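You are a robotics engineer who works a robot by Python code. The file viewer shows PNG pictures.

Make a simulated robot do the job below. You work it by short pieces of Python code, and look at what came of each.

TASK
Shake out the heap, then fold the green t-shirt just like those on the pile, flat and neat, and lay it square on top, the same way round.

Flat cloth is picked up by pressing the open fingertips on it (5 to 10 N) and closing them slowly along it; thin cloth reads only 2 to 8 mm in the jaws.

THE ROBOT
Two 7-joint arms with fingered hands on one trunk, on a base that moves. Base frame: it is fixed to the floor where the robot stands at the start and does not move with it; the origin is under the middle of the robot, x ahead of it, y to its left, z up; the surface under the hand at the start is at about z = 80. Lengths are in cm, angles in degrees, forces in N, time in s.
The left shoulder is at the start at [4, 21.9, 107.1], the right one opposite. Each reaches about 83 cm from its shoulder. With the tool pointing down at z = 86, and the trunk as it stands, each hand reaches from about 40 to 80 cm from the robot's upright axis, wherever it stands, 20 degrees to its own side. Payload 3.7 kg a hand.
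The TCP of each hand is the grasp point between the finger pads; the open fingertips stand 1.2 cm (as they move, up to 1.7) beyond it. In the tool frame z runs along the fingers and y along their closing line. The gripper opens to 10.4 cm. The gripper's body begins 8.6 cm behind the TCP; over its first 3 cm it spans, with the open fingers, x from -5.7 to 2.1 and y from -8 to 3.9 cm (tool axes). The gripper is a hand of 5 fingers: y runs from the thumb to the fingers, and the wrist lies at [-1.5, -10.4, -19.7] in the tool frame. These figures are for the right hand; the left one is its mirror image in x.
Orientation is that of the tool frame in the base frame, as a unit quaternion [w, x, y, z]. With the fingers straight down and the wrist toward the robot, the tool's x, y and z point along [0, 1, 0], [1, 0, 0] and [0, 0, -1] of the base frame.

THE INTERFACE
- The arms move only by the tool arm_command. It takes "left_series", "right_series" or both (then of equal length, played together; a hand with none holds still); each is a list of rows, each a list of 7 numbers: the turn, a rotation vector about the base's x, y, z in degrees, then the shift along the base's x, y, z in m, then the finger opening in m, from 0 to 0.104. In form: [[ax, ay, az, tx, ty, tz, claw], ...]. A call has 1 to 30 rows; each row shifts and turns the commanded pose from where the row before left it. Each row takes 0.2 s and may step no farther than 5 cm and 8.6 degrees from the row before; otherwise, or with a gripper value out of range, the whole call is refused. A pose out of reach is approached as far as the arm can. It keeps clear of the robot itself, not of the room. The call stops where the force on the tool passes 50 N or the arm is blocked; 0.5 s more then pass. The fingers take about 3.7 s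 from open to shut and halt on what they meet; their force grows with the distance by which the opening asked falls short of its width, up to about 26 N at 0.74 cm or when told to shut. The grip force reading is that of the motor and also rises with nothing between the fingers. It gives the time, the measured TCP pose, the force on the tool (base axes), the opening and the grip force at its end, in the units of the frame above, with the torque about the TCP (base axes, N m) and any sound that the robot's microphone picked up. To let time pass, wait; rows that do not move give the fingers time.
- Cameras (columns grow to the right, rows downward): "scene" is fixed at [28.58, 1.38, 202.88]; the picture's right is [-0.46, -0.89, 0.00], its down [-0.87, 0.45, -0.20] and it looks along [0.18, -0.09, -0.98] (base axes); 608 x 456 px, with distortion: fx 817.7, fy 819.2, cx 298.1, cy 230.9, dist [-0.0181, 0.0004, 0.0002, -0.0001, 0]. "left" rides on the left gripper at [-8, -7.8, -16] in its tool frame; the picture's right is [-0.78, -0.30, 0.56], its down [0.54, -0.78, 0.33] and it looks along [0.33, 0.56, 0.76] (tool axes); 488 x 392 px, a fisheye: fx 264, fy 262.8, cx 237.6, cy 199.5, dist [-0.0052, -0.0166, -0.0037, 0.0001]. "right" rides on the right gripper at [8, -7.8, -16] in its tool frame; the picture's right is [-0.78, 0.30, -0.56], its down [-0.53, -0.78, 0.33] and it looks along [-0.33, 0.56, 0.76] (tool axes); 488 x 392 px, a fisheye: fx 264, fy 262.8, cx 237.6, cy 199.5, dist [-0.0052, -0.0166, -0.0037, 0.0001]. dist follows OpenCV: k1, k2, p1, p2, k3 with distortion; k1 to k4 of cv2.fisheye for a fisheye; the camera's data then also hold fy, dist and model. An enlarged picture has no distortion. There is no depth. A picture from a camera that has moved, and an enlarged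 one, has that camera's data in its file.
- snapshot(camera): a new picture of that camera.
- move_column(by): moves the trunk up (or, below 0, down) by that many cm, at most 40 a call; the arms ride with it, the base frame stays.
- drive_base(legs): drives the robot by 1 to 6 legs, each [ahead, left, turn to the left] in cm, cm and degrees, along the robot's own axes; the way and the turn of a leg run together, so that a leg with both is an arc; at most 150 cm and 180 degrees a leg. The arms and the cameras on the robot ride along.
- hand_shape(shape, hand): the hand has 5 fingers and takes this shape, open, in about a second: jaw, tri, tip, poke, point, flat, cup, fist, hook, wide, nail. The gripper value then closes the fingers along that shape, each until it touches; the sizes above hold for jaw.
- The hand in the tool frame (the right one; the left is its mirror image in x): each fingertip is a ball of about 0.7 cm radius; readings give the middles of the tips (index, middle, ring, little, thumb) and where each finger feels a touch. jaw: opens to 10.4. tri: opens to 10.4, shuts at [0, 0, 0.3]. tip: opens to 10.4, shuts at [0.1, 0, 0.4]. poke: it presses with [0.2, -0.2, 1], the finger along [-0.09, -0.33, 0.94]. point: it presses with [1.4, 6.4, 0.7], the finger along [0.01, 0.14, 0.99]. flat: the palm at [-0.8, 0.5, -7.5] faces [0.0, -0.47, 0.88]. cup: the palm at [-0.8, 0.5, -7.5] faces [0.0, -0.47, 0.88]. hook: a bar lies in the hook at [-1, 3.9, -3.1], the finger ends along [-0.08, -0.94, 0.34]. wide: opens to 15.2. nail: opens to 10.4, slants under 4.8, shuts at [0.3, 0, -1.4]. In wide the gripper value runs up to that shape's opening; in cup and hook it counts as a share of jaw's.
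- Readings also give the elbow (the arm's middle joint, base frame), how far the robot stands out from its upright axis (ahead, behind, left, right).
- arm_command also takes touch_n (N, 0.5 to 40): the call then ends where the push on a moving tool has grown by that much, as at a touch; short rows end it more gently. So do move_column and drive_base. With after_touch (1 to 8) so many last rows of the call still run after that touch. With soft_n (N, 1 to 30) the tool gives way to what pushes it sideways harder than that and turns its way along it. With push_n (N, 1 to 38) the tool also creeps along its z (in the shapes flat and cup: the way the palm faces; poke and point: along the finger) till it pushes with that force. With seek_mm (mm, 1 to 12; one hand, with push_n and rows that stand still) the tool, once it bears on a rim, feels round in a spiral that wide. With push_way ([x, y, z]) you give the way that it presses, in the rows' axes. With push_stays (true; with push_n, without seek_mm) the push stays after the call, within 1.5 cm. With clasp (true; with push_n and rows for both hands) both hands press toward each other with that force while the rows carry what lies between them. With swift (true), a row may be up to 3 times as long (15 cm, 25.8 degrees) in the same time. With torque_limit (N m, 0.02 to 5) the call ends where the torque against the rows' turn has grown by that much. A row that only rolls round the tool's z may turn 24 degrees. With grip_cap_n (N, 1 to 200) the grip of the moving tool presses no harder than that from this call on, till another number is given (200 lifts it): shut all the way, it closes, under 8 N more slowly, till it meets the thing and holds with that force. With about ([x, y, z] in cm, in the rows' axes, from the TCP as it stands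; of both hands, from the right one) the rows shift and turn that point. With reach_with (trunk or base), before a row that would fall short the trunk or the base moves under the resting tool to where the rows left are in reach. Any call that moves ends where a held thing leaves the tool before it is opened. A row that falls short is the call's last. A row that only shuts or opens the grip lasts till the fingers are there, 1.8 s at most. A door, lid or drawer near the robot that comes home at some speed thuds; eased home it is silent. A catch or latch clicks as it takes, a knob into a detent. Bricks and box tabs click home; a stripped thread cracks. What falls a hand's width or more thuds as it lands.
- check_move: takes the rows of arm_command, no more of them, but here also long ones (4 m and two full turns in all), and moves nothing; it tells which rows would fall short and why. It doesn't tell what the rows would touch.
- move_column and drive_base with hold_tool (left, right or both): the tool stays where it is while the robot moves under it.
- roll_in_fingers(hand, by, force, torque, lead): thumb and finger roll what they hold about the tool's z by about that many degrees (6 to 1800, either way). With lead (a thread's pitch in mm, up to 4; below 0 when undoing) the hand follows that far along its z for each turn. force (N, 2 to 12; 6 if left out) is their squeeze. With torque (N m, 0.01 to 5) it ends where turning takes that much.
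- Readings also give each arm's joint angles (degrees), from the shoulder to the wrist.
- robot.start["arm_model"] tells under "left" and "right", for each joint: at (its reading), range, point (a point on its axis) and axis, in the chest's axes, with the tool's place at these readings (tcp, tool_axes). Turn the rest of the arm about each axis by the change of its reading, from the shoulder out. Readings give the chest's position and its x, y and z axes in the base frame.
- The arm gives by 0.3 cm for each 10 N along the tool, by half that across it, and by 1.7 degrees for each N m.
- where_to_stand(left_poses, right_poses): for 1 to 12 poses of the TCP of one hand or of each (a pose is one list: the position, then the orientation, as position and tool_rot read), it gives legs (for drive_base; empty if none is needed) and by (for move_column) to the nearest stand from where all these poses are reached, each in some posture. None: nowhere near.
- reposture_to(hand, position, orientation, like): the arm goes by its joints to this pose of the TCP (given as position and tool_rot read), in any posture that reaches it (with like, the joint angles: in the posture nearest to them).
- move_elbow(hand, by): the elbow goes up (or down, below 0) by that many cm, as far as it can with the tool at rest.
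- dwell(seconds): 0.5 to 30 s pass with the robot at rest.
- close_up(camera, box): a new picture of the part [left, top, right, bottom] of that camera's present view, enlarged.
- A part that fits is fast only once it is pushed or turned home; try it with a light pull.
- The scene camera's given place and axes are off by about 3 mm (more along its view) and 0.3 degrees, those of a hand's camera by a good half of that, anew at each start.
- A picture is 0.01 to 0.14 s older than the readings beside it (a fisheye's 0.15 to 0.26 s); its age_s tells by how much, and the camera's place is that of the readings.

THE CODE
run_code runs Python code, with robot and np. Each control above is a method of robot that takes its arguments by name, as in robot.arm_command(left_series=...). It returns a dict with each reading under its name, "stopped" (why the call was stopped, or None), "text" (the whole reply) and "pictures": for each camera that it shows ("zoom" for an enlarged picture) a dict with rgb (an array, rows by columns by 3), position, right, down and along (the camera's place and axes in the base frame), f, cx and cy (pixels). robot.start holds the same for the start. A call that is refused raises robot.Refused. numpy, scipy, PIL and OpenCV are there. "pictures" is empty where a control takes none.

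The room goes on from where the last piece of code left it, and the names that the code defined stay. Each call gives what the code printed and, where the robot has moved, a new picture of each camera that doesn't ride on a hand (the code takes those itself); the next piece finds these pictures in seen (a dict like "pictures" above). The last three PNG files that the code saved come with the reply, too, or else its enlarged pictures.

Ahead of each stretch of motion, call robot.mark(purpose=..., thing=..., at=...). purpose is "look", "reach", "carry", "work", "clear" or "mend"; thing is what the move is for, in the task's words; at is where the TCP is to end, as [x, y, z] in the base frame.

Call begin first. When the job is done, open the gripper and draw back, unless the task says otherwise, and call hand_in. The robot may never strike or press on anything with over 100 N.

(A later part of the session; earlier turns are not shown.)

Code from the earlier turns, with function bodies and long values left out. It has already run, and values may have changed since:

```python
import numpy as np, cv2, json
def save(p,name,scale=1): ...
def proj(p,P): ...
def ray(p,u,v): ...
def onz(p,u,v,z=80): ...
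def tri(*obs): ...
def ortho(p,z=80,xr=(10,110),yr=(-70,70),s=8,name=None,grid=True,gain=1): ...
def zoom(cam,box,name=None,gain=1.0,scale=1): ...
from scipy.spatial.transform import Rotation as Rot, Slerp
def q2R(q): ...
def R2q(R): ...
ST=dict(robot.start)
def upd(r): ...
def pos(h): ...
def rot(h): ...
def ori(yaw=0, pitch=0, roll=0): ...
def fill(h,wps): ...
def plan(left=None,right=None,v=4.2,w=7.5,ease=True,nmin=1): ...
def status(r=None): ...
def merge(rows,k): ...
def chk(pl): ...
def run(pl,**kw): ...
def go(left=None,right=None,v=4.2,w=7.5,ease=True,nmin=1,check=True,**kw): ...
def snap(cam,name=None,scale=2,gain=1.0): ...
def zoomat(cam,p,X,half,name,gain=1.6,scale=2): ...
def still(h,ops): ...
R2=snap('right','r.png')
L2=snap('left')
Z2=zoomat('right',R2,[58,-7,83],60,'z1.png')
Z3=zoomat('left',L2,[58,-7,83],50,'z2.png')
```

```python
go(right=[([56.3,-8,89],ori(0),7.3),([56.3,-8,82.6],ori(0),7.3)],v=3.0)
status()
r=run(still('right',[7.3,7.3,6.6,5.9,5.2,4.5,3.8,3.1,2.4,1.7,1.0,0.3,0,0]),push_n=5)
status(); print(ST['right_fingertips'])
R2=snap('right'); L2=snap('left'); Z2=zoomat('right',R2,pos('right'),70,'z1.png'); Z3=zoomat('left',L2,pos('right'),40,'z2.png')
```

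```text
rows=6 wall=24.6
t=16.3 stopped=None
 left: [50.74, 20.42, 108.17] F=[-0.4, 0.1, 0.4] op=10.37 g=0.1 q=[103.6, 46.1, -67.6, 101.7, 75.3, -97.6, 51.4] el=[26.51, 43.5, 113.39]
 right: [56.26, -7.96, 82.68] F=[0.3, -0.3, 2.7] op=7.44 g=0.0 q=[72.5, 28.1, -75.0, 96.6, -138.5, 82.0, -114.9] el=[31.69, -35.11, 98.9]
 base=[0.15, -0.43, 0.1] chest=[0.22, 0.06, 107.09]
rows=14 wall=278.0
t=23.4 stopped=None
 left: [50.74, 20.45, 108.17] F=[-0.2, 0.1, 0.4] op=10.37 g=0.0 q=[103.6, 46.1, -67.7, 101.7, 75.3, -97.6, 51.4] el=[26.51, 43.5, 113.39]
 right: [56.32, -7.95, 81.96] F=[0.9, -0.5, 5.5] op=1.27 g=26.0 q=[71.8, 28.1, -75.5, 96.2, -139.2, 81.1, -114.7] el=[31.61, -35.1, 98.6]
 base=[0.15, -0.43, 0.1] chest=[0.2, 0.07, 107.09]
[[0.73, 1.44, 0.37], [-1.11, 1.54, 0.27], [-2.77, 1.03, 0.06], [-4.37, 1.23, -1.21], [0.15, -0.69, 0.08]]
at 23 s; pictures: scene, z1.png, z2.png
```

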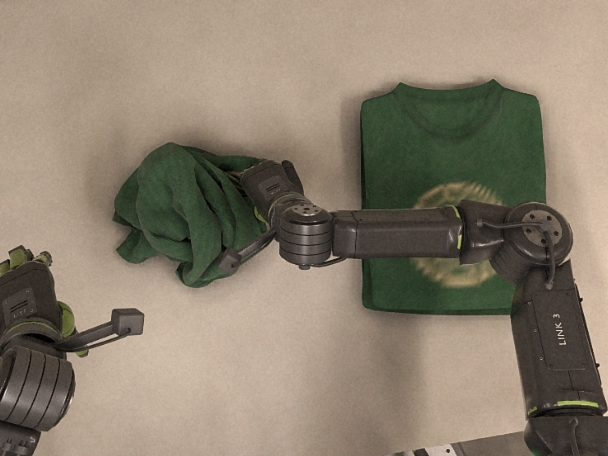

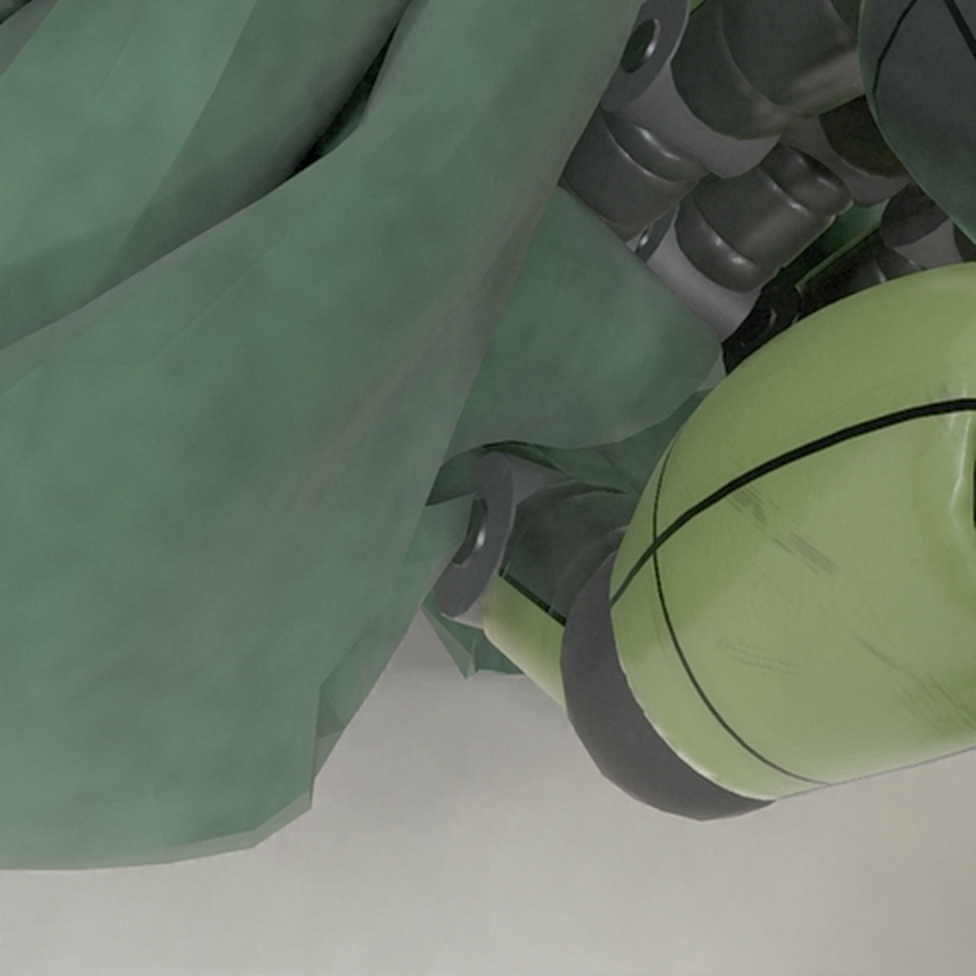

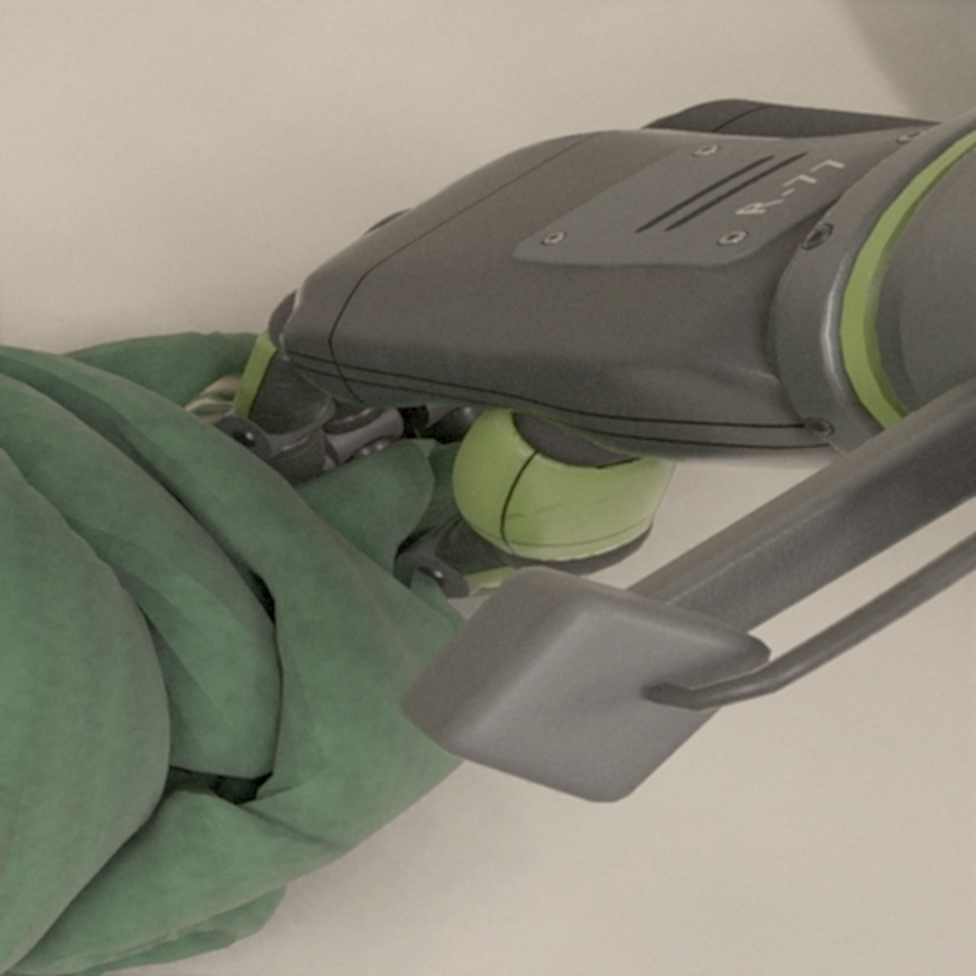

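```python
robot.mark(purpose="work",thing="green t-shirt (lift the heap to shake it out)",at=[58,-5,160])
wp=[([56.3,-7.5,90],ori(0),0),([57,-5,115],ori(10,25),0),([58,-5,160],ori(20,70),0)]
pl=plan(right=wp,v=3.8); print(chk(pl))
if 'every row' in chk(pl):
    r=run(pl); status(); print(ST['right_fingertips'])
    R2=snap('right','r.png'); L2=snap('left','l.png')
```

```text
every row is in reach
right fingertips at the last pose, as now bent (base frame): [[58.5, -4.1, 160.9], [59.0, -5.8, 161.0], [59.3, -7.5, 160.6], [58.7, -9.3, 161.2], [57.7, -5.0, 159.0]]
rows=23 wall=192.7
t=29.3 stopped=None
 left: [50.76, 20.46, 108.15] F=[-0.2, -0.2, 0.4] op=10.37 g=0.1 q=[103.6, 46.1, -67.7, 101.7, 75.3, -97.6, 51.4] el=[26.51, 43.5, 113.39]
 right: [57.91, -5.07, 159.68] F=[0.0, 0.4, -0.9] op=0.81 g=26.2 q=[138.3, 1.8, -49.0, 25.0, -122.5, 45.1, -168.9] el=[24.1, -21.4, 131.71]
 base=[0.15, -0.43, 0.1] chest=[0.21, 0.08, 107.1]
[[0.02, 1.65, 0.46], [-1.22, 1.36, 0.4], [-2.72, 0.7, -0.03], [-4.21, 0.83, -1.19], [0.31, -0.32, 0.08]]
at 31 s; pictures: scene, r.png, l.png
```

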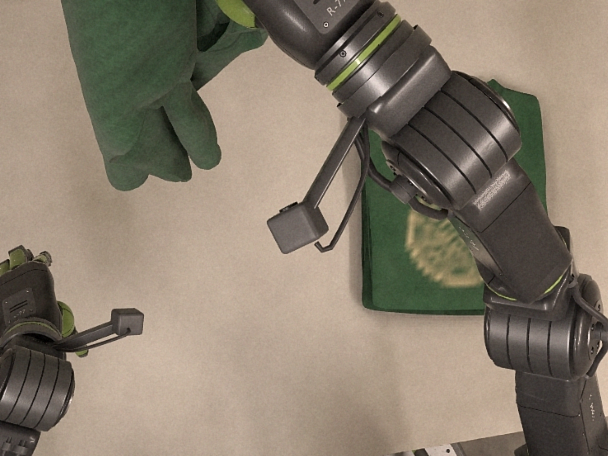

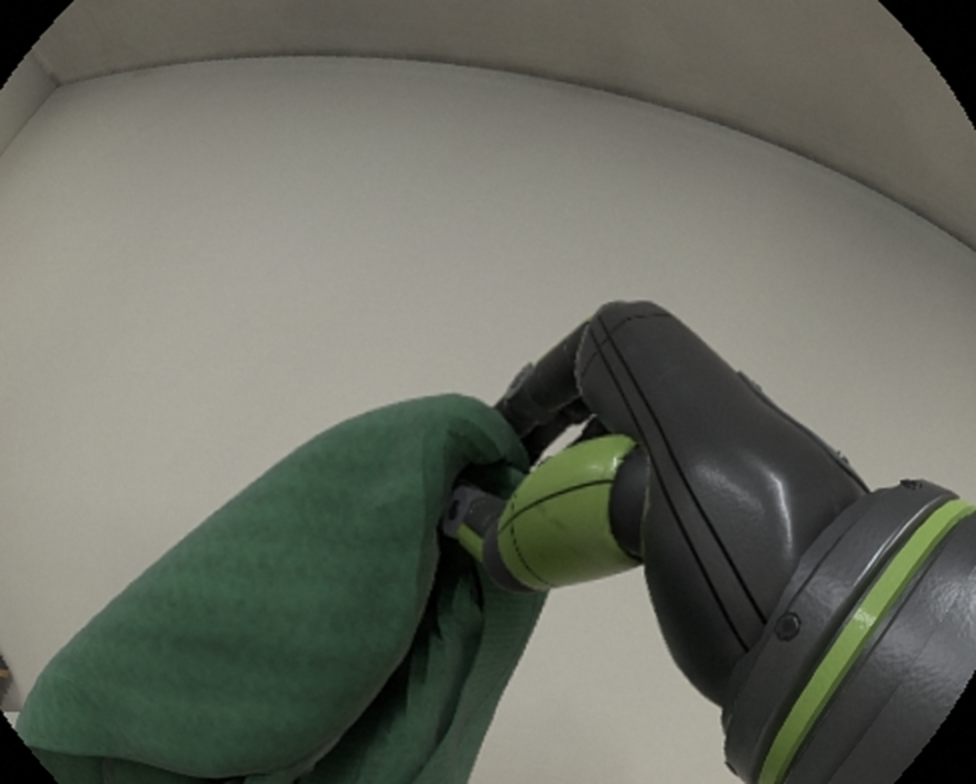

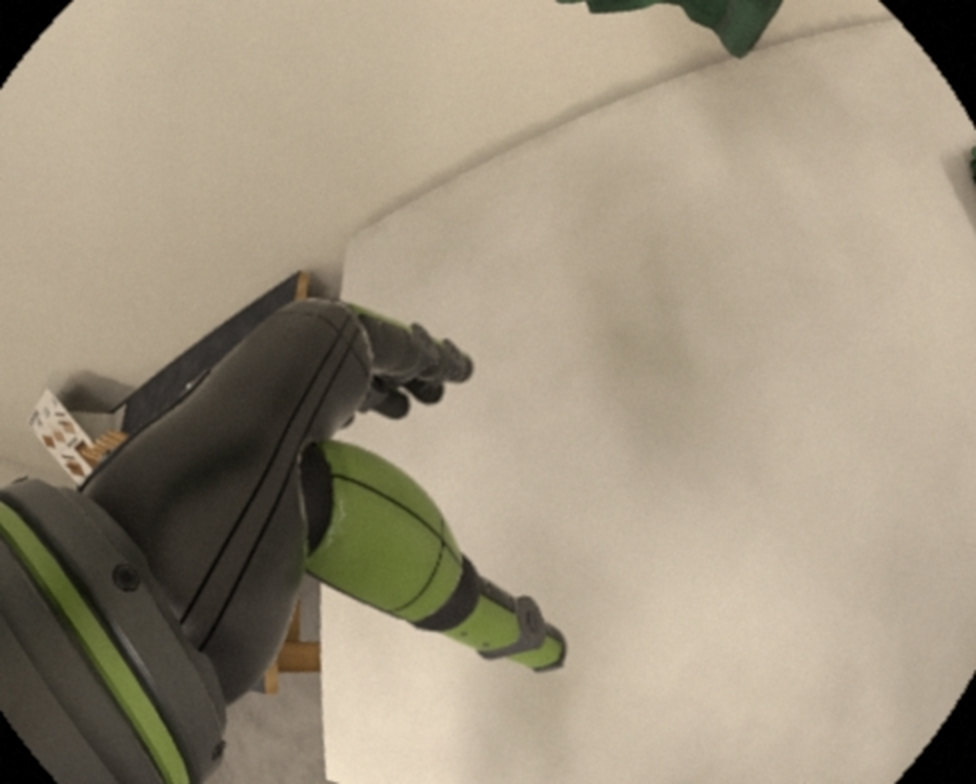

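```python
Z1=zoom('right',[0,160,320,392],'z1.png',1.9,2)
Z2=zoom('scene',[40,0,300,200],'z2.png',1.8,2)
Z3=zoom('left',[250,0,420,80],'z3.png',1.8,2)
```

```text
at 31 s; pictures: z1.png, z2.png, z3.png
```

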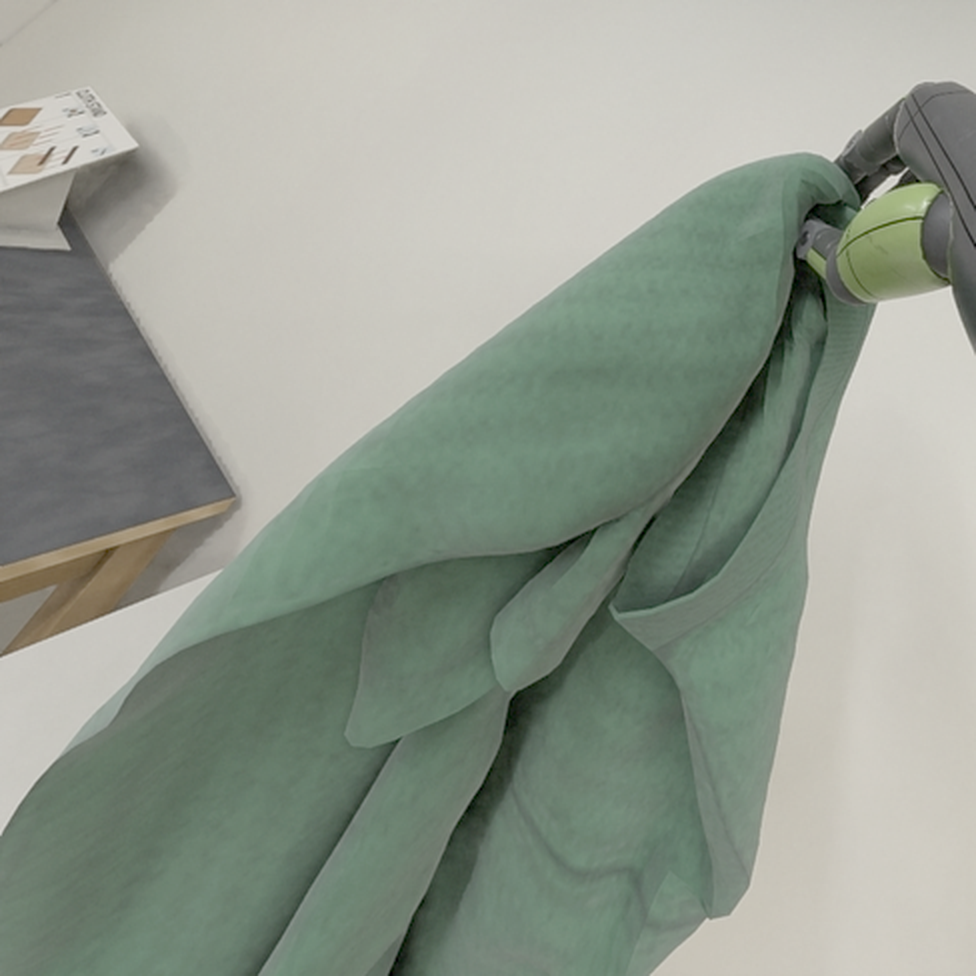

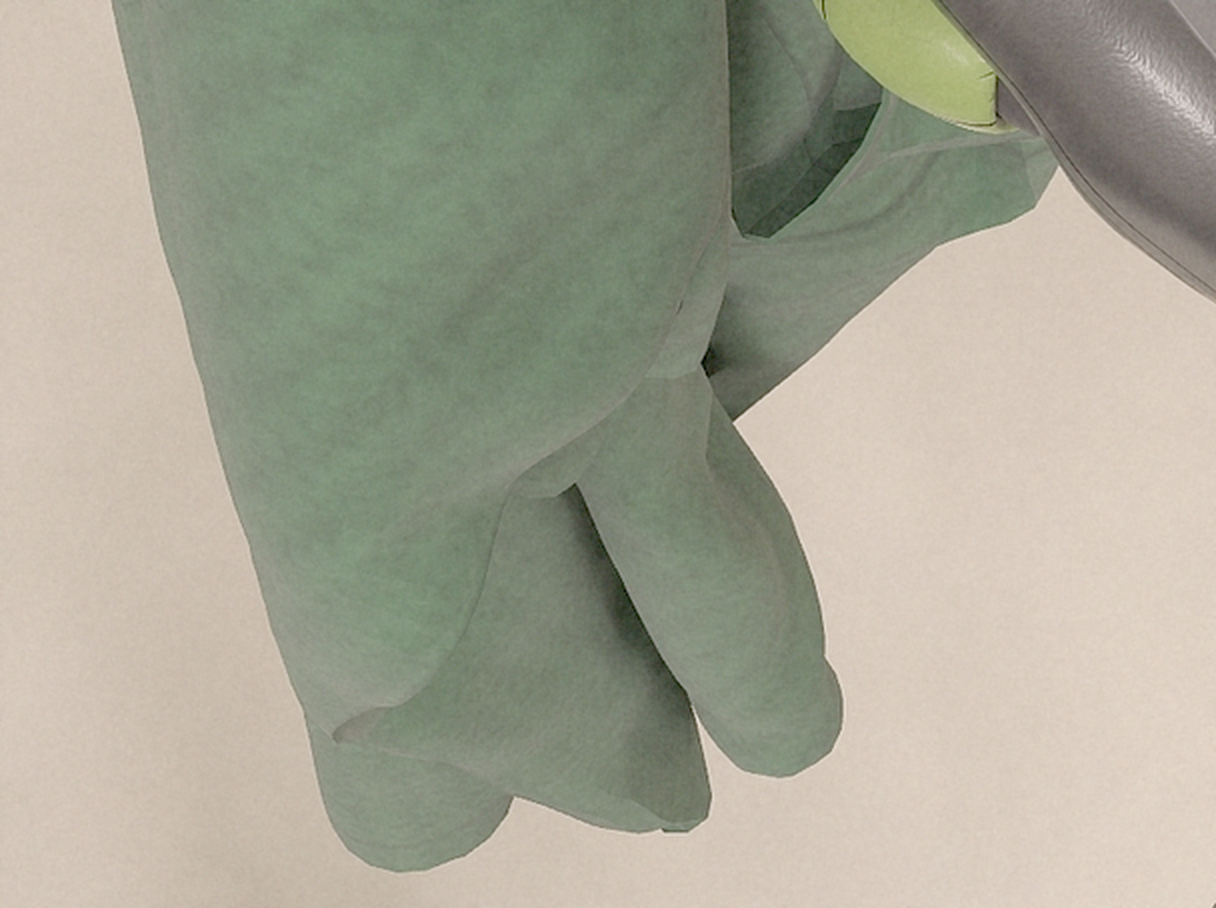

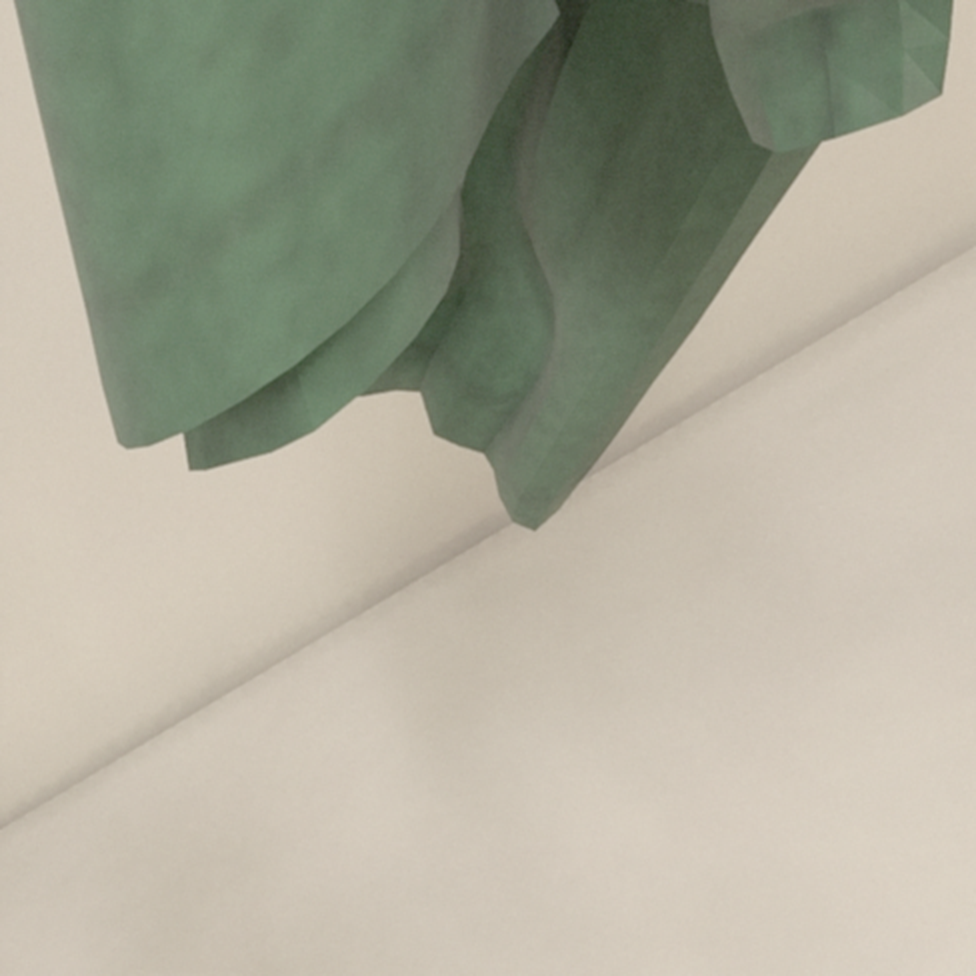

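```python
for a in [(533,527),(125,445),(195,468),(775,150),(940,95)]:
    for b in [(400,870),(700,830),(780,775),(335,740)]:
        print(a,b,tri((Z3,a[0]/2,a[1]/2),(Z2,b[0]/2,b[1]/2)))
print('neck',tri((Z1,612/2,607/2),(Z2,745/2,235/2)))
print('sh',tri((Z1,715/2,915/2),(Z2,940/2,243/2)))
print('sh',tri((Z1,748/2,885/2),(Z2,1035/2,207/2)))
print('a',tri((Z1,512/2,692/2),(Z2,700/2,370/2)))
print('b',tri((Z1,355/2,745/2),(Z2,555/2,495/2)))
```

```text
(533, 527) (400, 870) (array([ 55.75,   6.63, 115.23]), array([2.12, 2.12]))
(533, 527) (700, 830) (array([ 56.83,   2.11, 111.65]), array([1.23, 1.23]))
(533, 527) (780, 775) (array([ 58.26,   0.23, 109.94]), array([2.04, 2.04]))
(533, 527) (335, 740) (array([ 58.92,   5.94, 113.78]), array([3.39, 3.39]))
(125, 445) (400, 870) (array([ 56.67,   8.35, 117.88]), array([0.45, 0.45]))
(125, 445) (700, 830) (array([ 55.47,   5.01, 117.68]), array([4., 4.]))
(125, 445) (780, 775) (array([ 56.17,   3.72, 117.3 ]), array([5.05, 5.05]))
(125, 445) (335, 740) (array([ 60.6 ,   7.9 , 116.34]), array([0.17, 0.17]))
(195, 468) (400, 870) (array([ 56.77,   8.02, 117.1 ]), array([0.04, 0.04]))
(195, 468) (700, 830) (array([ 55.92,   4.56, 116.51]), array([3.61, 3.61]))
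(195, 468) (780, 775) (array([ 56.74,   3.2 , 115.95]), array([4.64, 4.64]))
(195, 468) (335, 740) (array([ 60.68,   7.5 , 115.43]), array([0.7, 0.7]))
(775, 150) (400, 870) (array([ 54.01,   6.17, 118.77]), array([2.65, 2.65]))
(775, 150) (700, 830) (array([ 55.03,   1.45, 115.76]), array([0.37, 0.37]))
(775, 150) (780, 775) (array([ 56.27,  -0.49, 114.48]), array([1.02, 1.02]))
(775, 150) (335, 740) (array([ 56.6 ,   5.47, 118.19]), array([3.96, 3.96]))
(940, 95) (400, 870) (array([ 53.33,   6.06, 119.16]), array([3.12, 3.12]))
(940, 95) (700, 830) (array([ 54.49,   1.03, 115.78]), array([0.29, 0.29]))
(940, 95) (780, 775) (array([ 55.73,  -1.01, 114.41]), array([0.27, 0.27]))
(940, 95) (335, 740) (array([ 55.68,   5.41, 118.78]), array([4.5, 4.5]))
neck (array([ 54.5 ,  -4.34, 145.78]), array([0.51, 0.51]))
sh (array([ 52.12,  -8.32, 144.87]), array([1.94, 1.94]))
sh (array([ 52.31,  -9.54, 144.91]), array([1.35, 1.35]))
a (array([ 53.76,  -2.83, 143.52]), array([0.56, 0.56]))
b (array([ 54.39,   0.33, 140.18]), array([0.56, 0.56]))
at 31 s; pictures: none, as the robot has not moved
```

```python
robot.mark(purpose="work",thing="green t-shirt (shake out)",at=[55,-5,150])
pl=plan(right=[([55,-5,152],ori(20,40),0)],v=3)
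def sh(dx,dy,dz,pit=0,yaw=20):
    ax=Rot.from_euler('z',yaw,degrees=True).apply([0,-1,0])*pit
    return [*map(float,ax),dx/100,dy/100,dz/100,0.0]
shake=[sh(0,0,-12,-12),sh(0,0,0),sh(0,0,12,12),sh(0,0,-12,-12),sh(0,0,0),sh(0,0,12,12),sh(0,0,-12,-12),sh(0,0,0),sh(0,0,10,12),sh(0,0,0),sh(0,0,0)]
pl['right']+=shake
t=chk(pl); print(t)
if 'every row' in t:
    r=run(pl,swift=True); status(); print(ST['right_fingertips'])
    R2=snap('right'); L2=snap('left','l.png'); Z1=zoom('right',[0,160,320,392],'z1.png',1.9,2)
```

```text
right hand would fall short: row 4, 5, 6, 9, 12 (row 4: joint 7 at its end (1 is at the shoulder); short by 1.8 cm and 7.0 degrees; another posture of the arm reaches the last pose; with reach_with the robot looks for a place from which the rows are in reach)
right fingertips at the last pose, as now bent (base frame): [[56.5, -4.4, 150.6], [56.6, -5.7, 150.5], [56.5, -7.4, 150.4], [56.3, -9.0, 151.4], [54.7, -4.8, 149.8]]
at 31 s; pictures: scene
```

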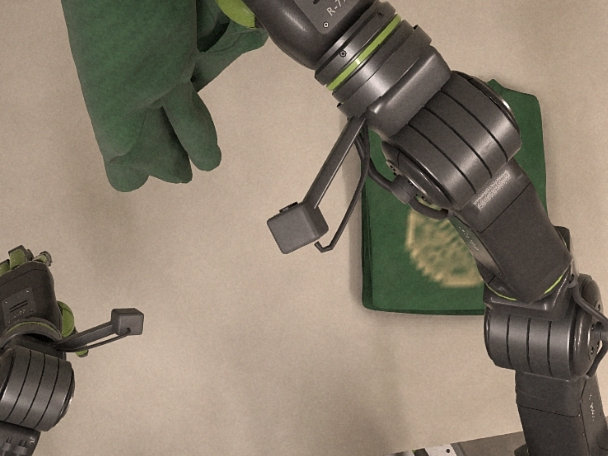

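```python
AM=robot.start['arm_model']
from scipy.optimize import least_squares
def chest(): return np.array(ST['chest position']),np.array(ST['chest axes']).T
def fk(h,q,ch=None,pts=False):
    m=AM[h]; Rm=np.eye(3); t=np.zeros(3); P=[]
    for i in range(7):
        a=np.array(m['axis'][i]); p=np.array(m['point'][i]); P.append(Rm@p+t)
        Ri=Rot.from_rotvec(a/np.linalg.norm(a)*np.radians(q[i]-m['at'][i])).as_matrix()
        t=t+Rm@(p-Ri@p); Rm=Rm@Ri
    c,Cr=ch if ch is not None else chest()
    X=Cr@(Rm@np.array(m['tcp'])+t)+c; Rt=Cr@Rm@np.array(m['tool_axes']).T
    if pts: return X,Rt,[Cr@p+c for p in P]
    return X,Rt
def ik(h,X,R_,q0=None,ch=None,wreg=0.002):
    q0=np.array(ST[h+'_joint angles'] if q0 is None else q0,float); rg=np.array(AM[h]['range']); lo=rg[:,0]+2; hi=rg[:,1]-2
    Rm=R_.as_matrix()
    def f(q):
        x,r=fk(h,q,ch); return np.r_[x-X,20*Rot.from_matrix(r@Rm.T).as_rotvec(),wreg*(q-q0)]
    s=least_squares(f,np.clip(q0,lo+.1,hi-.1),bounds=(lo,hi),max_nfev=60)
    e=f(s.x); return s.x.round(0),round(float(np.linalg.norm(e[:3])),2),round(float(np.degrees(np.linalg.norm(e[3:6])/20)),1)
print(fk('right',ST['right_joint angles'])[0],pos('right'))
for yaw in(0,10,20):
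  for pit in (30,50,70):
    for roll in (0,20):
      print(yaw,pit,roll,ik('right',np.array([55,-5,150.]),ori(yaw,pit,roll)))
```

```text
[ 57.59957803  -5.06179728 159.88929873] [ 57.91  -5.07 159.68]
0 30 0 (array([ 148.,  -10.,  -69.,    7., -114.,   79., -162.]), 1.82, 5.8)
0 30 20 (array([ 147.,   -7.,  -64.,    8., -111.,   78., -148.]), 1.0, 3.2)
0 50 0 (array([ 138.,    4.,  -62.,   46., -134.,   78., -144.]), 0.0, 0.0)
0 50 20 (array([ 135.,    7.,  -57.,   51., -137.,   80., -124.]), 0.0, 0.0)
0 70 0 (array([ 126.,   13.,  -58.,   73., -157.,   74., -130.]), 0.0, 0.0)
0 70 20 (array([ 125.,   10.,  -57.,   73., -162.,   80., -111.]), 0.0, 0.0)
10 30 0 (array([ 147.,   -7.,  -64.,    8., -110.,   77., -170.]), 1.64, 5.2)
10 30 20 (array([ 146.,   -4.,  -55.,    8., -110.,   77., -157.]), 1.06, 3.4)
10 50 0 (array([ 135.,    8.,  -57.,   49., -127.,   74., -150.]), 0.0, 0.0)
10 50 20 (array([ 132.,   10.,  -54.,   53., -129.,   75., -130.]), 0.0, 0.0)
10 70 0 (array([ 122.,   16.,  -53.,   75., -150.,   66., -135.]), 0.0, 0.0)
10 70 20 (array([ 120.,   13.,  -49.,   76., -158.,   73., -117.]), 0.0, 0.0)
20 30 0 (array([ 146.,    1.,  -76.,   19.,  -90.,   75., -170.]), 1.79, 6.1)
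20 30 20 (array([ 144.,   -2.,  -50.,    8., -105.,   76., -165.]), 1.35, 4.3)
20 50 0 (array([ 133.,   11.,  -53.,   49., -119.,   70., -158.]), 0.0, 0.0)
20 50 20 (array([ 130.,   12.,  -50.,   51., -121.,   70., -139.]), 0.0, 0.0)
20 70 0 (array([ 119.,   19.,  -49.,   75., -140.,   58., -141.]), 0.0, 0.0)
20 70 20 (array([ 117.,   16.,  -44.,   76., -149.,   66., -122.]), 0.0, 0.0)
at 31 s; pictures: none, as the robot has not moved
```

```python
pl=plan(right=[([54,-5,153],ori(3,55,5),0)],v=3)
def sh(dx,dy,dz,pit=0,yaw=3):
    ax=Rot.from_euler('z',yaw,degrees=True).apply([0,-1,0])*pit
    return [*map(float,ax),dx/100,dy/100,dz/100,0.0]
shake=[sh(0,0,-13,-20),sh(0,0,0),sh(0,0,13,20),sh(0,0,-13,-20),sh(0,0,0),sh(0,0,13,20),sh(0,0,-13,-20),sh(0,0,0),sh(0,0,10,16),sh(0,0,0),sh(0,0,0)]
pl['right']+=shake
t=chk(pl); print(t)
if 'every row' in t:
    r=run(pl,swift=True); status(); print(ST['right_fingertips'])
    R2=snap('right'); L2=snap('left','l.png'); Z1=zoom('right',[0,160,320,392],'z1.png',1.9,2)
```

```text
every row is in reach
right fingertips at the last pose, as now bent (base frame): [[55.4, -5.0, 150.9], [55.2, -6.2, 150.6], [54.6, -7.8, 150.3], [53.8, -9.3, 151.0], [53.8, -4.6, 149.8]]
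rows=16 wall=111.6
t=34.4 stopped=None
 left: [50.77, 20.44, 108.14] F=[-0.1, 0.1, 0.1] op=10.37 g=0.0 q=[103.6, 46.1, -67.7, 101.7, 75.3, -97.6, 51.4] el=[26.51, 43.5, 113.39]
 right: [53.96, -4.99, 149.94] F=[0.1, 0.0, -1.0] op=0.62 g=25.8 q=[136.6, 7.7, -59.9, 53.0, -133.3, 79.1, -137.9] el=[25.11, -24.38, 130.8]
 base=[0.16, -0.43, 0.1] chest=[0.24, 0.08, 107.09]
[[0.08, 1.56, 0.47], [-1.2, 1.22, 0.45], [-2.83, 0.65, 0.05], [-4.25, 0.74, -1.2], [0.24, -0.51, 0.18]]
at 36 s; pictures: scene, l.png, z1.png
```

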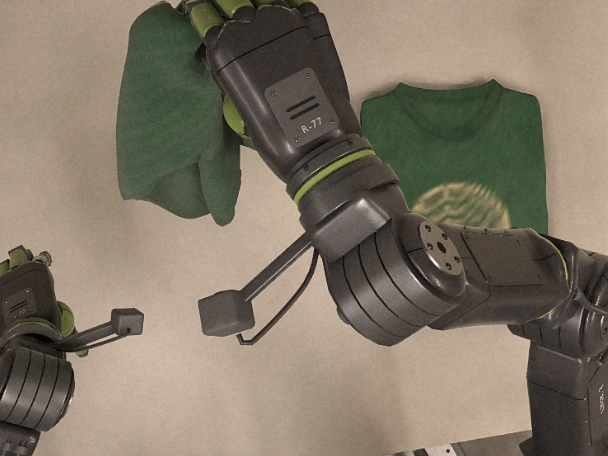

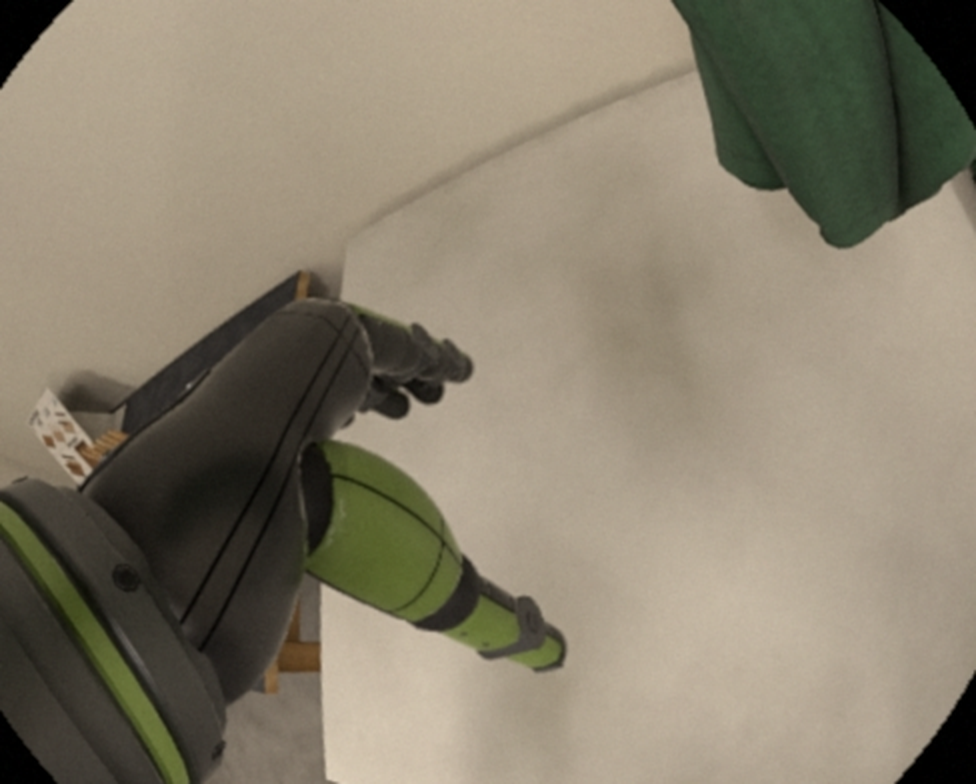

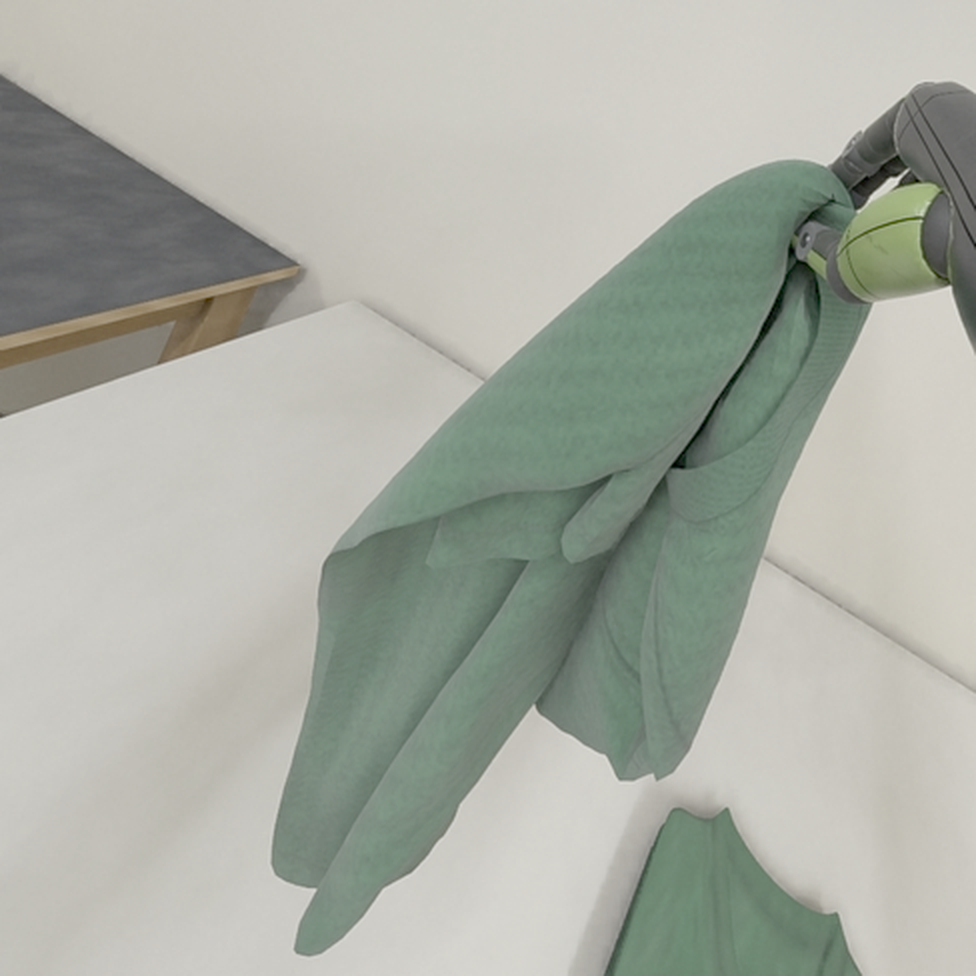

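```python
print(proj(R2,Z1['position']+ray(Z1,655/2,700/2)*30), proj(R2,Z1['position']+ray(Z1,670/2,470/2)*30), proj(R2,Z1['position']+ray(Z1,305/2,950/2)*30))
Z4=zoom('right',[120,290,250,392],'z1.png',2.0,2)
Z5=zoom('scene',[100,0,290,240],'z2.png',1.9,2)
Z6=zoom('left',[320,0,488,140],'z3.png',2.0,2)
```

```text
[164.62378477 439.53553971] [154.61958525 373.09251318] [ 76.13760582 447.77874538]
at 37 s; pictures: z1.png, z2.png, z3.png
```

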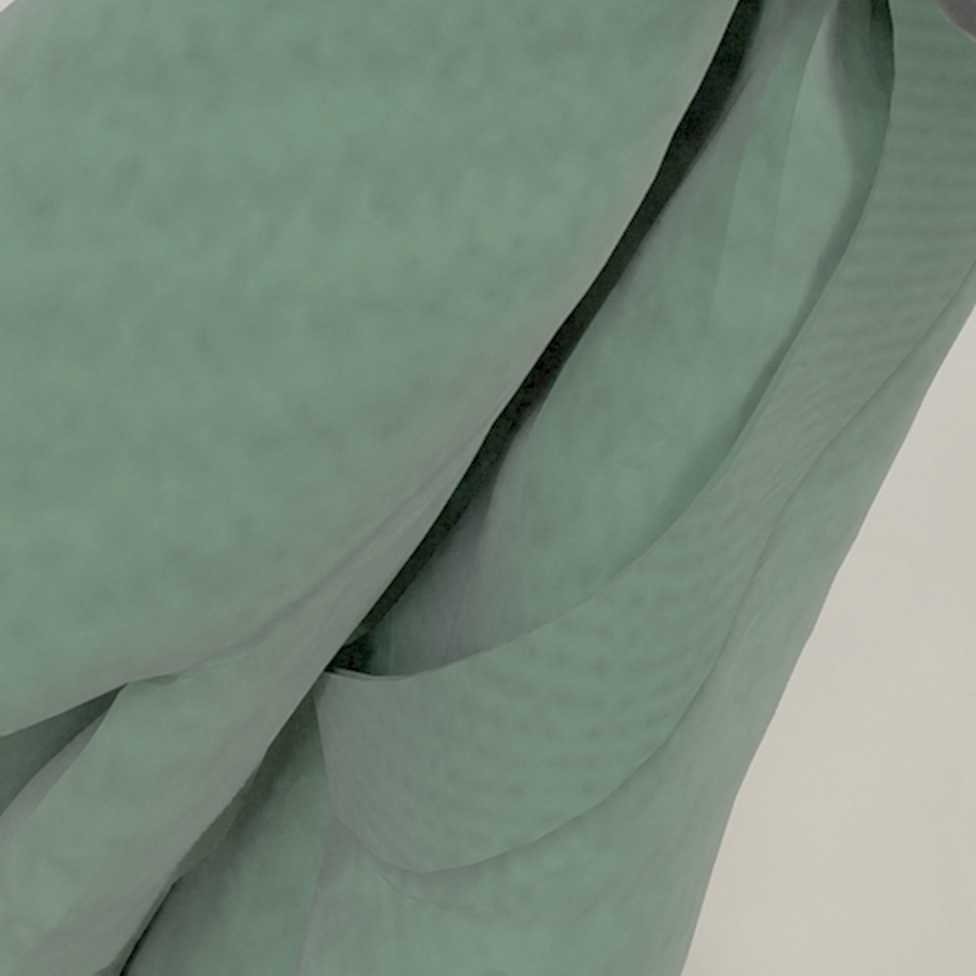

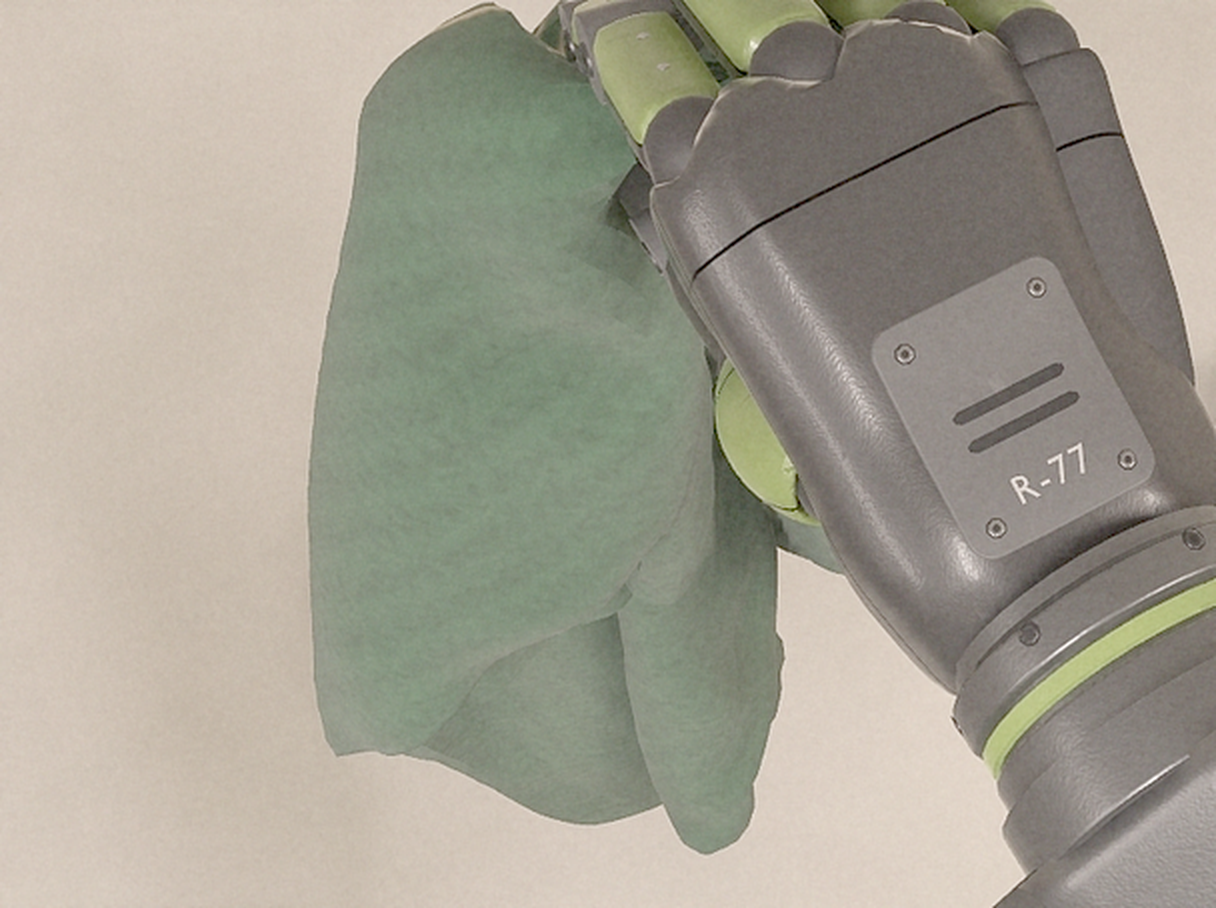

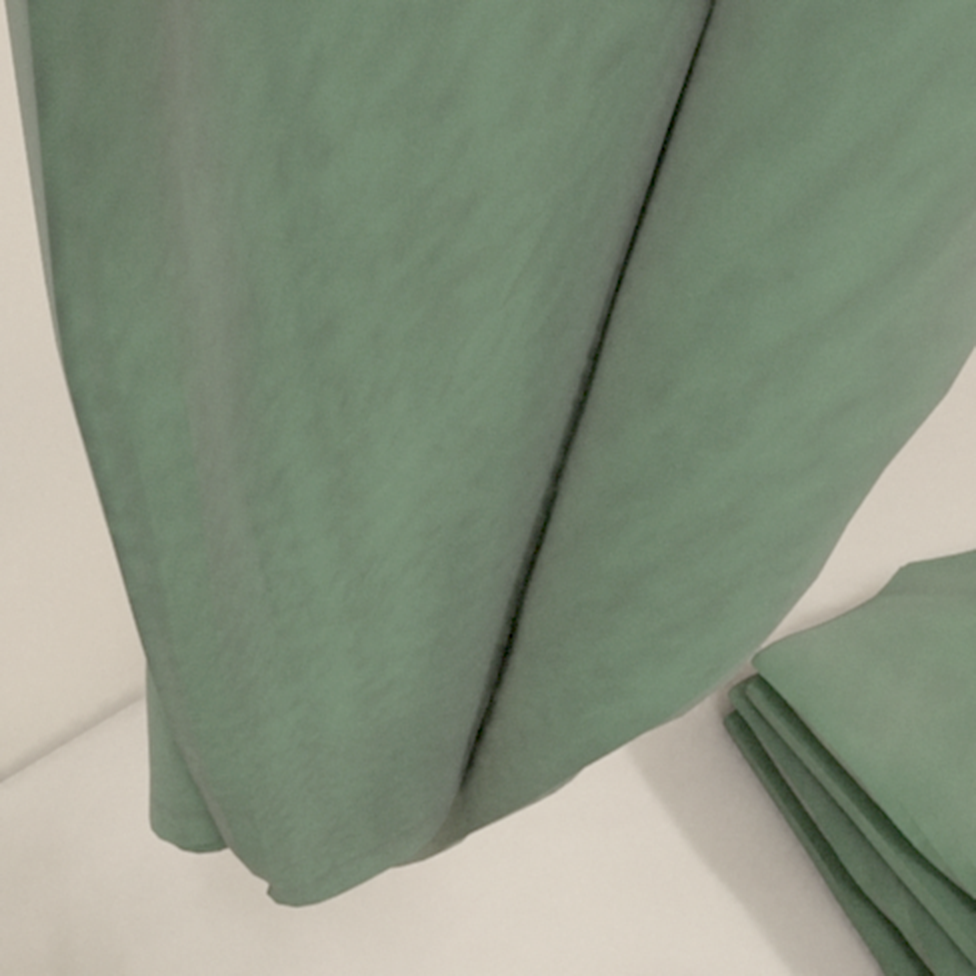

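```python
def onx(p,u,v,x):
    d=ray(p,u,v); o=np.asarray(p['position']); return (o+d*(x-o[0])/d[0]).round(1)
print(Z1['position'])
for a in [(670,470),(675,520),(655,600),(655,775),(622,780),(690,750),(540,705),(305,950),(275,870),(430,560),(570,555),(330,555)]:
    print(a,[onx(Z1,a[0]/2,a[1]/2,x) for x in(49,52,55)])
print(tri((Z1,305/2,950/2),(Z5,705/2,852/2),(Z6,285/2,903/2)))
print(tri((Z1,278/2,875/2),(Z5,590/2,822/2),(Z6,180/2,850/2)))
print(tri((Z1,330/2,555/2),(Z5,335/2,752/2)))
for yaw in(-20,-40,-60):
  for roll in (-60,-90):
    # left hand: fingers horizontal, then rolled about their own axis
    R_=Rot.from_euler('z',yaw,degrees=True)*Rot.from_euler('x',roll,degrees=True)*ori(0,90)
    print(yaw,roll,R_.as_matrix().T.round(2).tolist(),ik('left',np.array([50,-5,122.]),R_),ik('left',np.array([42,2,122.]),R_))
```

```text
[ 36.37   1.89 154.68]
(670, 470) [array([ 49. ,  -3.2, 140.4]), array([ 52. ,  -4.4, 137.1]), array([ 55. ,  -5.6, 133.7])]
(675, 520) [array([ 49. ,  -4.5, 138.3]), array([ 52. ,  -6. , 134.5]), array([ 55. ,  -7.5, 130.6])]
(655, 600) [array([ 49. ,  -5.6, 134.5]), array([ 52. ,  -7.4, 129.7]), array([ 55. ,  -9.2, 124.8])]
(655, 775) [array([ 49. , -10.5, 124.8]), array([ 52. , -13.4, 117.7]), array([ 55. , -16.4, 110.6])]
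(622, 780) [array([ 49. ,  -9.1, 124.5]), array([ 52. , -11.7, 117.3]), array([ 55. , -14.3, 110.1])]
(690, 750) [array([ 49. , -11.4, 126.4]), array([ 52. , -14.6, 119.7]), array([ 55. , -17.7, 113. ])]
(540, 705) [array([ 49. ,  -3.7, 128.5]), array([ 52. ,  -5. , 122.3]), array([ 55. ,  -6.3, 116.1])]
(305, 950) [array([ 49. ,  -0.5, 114.8]), array([ 52. ,  -1. , 105.4]), array([55. , -1.6, 95.9])]
(275, 870) [array([ 49. ,   2.1, 119.6]), array([ 52. ,   2.1, 111.3]), array([ 55. ,   2.2, 102.9])]
(430, 560) [array([ 49. ,   2.7, 134.7]), array([ 52. ,   2.9, 129.9]), array([ 55. ,   3.1, 125.2])]
(570, 555) [array([ 49. ,  -1.5, 135.9]), array([ 52. ,  -2.3, 131.4]), array([ 55. ,  -3.2, 127. ])]
(330, 555) [array([ 49. ,   5.5, 134.3]), array([ 52. ,   6.3, 129.4]), array([ 55. ,   7.2, 124.6])]
(array([ 54.12,   0.22, 100.45]), array([1.65, 1.58, 2.68]))
(array([ 54.37,   3.55, 107.29]), array([1.93, 1.03, 2.87]))
(array([ 52.76,   7.06, 127.96]), array([0.5, 0.5]))
-20 -60 [[0.17, 0.47, -0.87], [0.3, 0.81, 0.5], [0.94, -0.34, -0.0]] (array([  88.,    1.,  -72.,  110.,  -25., -113.,  126.]), 0.0, 0.0) (array([  68.,   -3.,  -56.,  133.,  -46., -113.,   94.]), 0.0, 0.0)
-20 -90 [[0.0, 0.0, -1.0], [0.34, 0.94, 0.0], [0.94, -0.34, 0.0]] (array([  71.,  -18.,  -49.,  104.,  -41., -113.,  125.]), 0.0, 0.0) (array([ 113.,   25.,  -75.,  132.,   30., -113.,  170.]), 3.2, 15.4)
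-40 -60 [[0.32, 0.38, -0.87], [0.56, 0.66, 0.5], [0.77, -0.64, -0.0]] (array([ 84.,  14., -67., 120., -14., -92., 132.]), 0.0, 0.0) (array([  82.,   22.,  -61.,  142.,   -9., -105.,  126.]), 0.01, 0.0)
-40 -90 [[-0.0, 0.0, -1.0], [0.64, 0.77, 0.0], [0.77, -0.64, -0.0]] (array([  86.,    7.,  -59.,  117.,    1., -106.,  149.]), 0.0, 0.0) (array([ 104.,   25.,  -67.,  138.,   26., -113.,  170.]), 0.33, 1.6)
-60 -60 [[0.43, 0.25, -0.87], [0.75, 0.43, 0.5], [0.5, -0.87, -0.0]] (array([ 62.,  13., -41., 122.,  -2., -62., 109.]), 0.0, 0.0) (array([ 60.,  25., -35., 142.,   8., -73., 111.]), 0.14, 0.1)
-60 -90 [[0.0, 0.0, -1.0], [0.87, 0.5, 0.0], [0.5, -0.87, -0.0]] (array([ 74.,  12., -44., 121.,  14., -84., 135.]), 0.0, 0.0) (array([ 74.,  22., -36., 140.,  25., -97., 139.]), 0.0, 0.0)
at 37 s; pictures: none, as the robot has not moved
```

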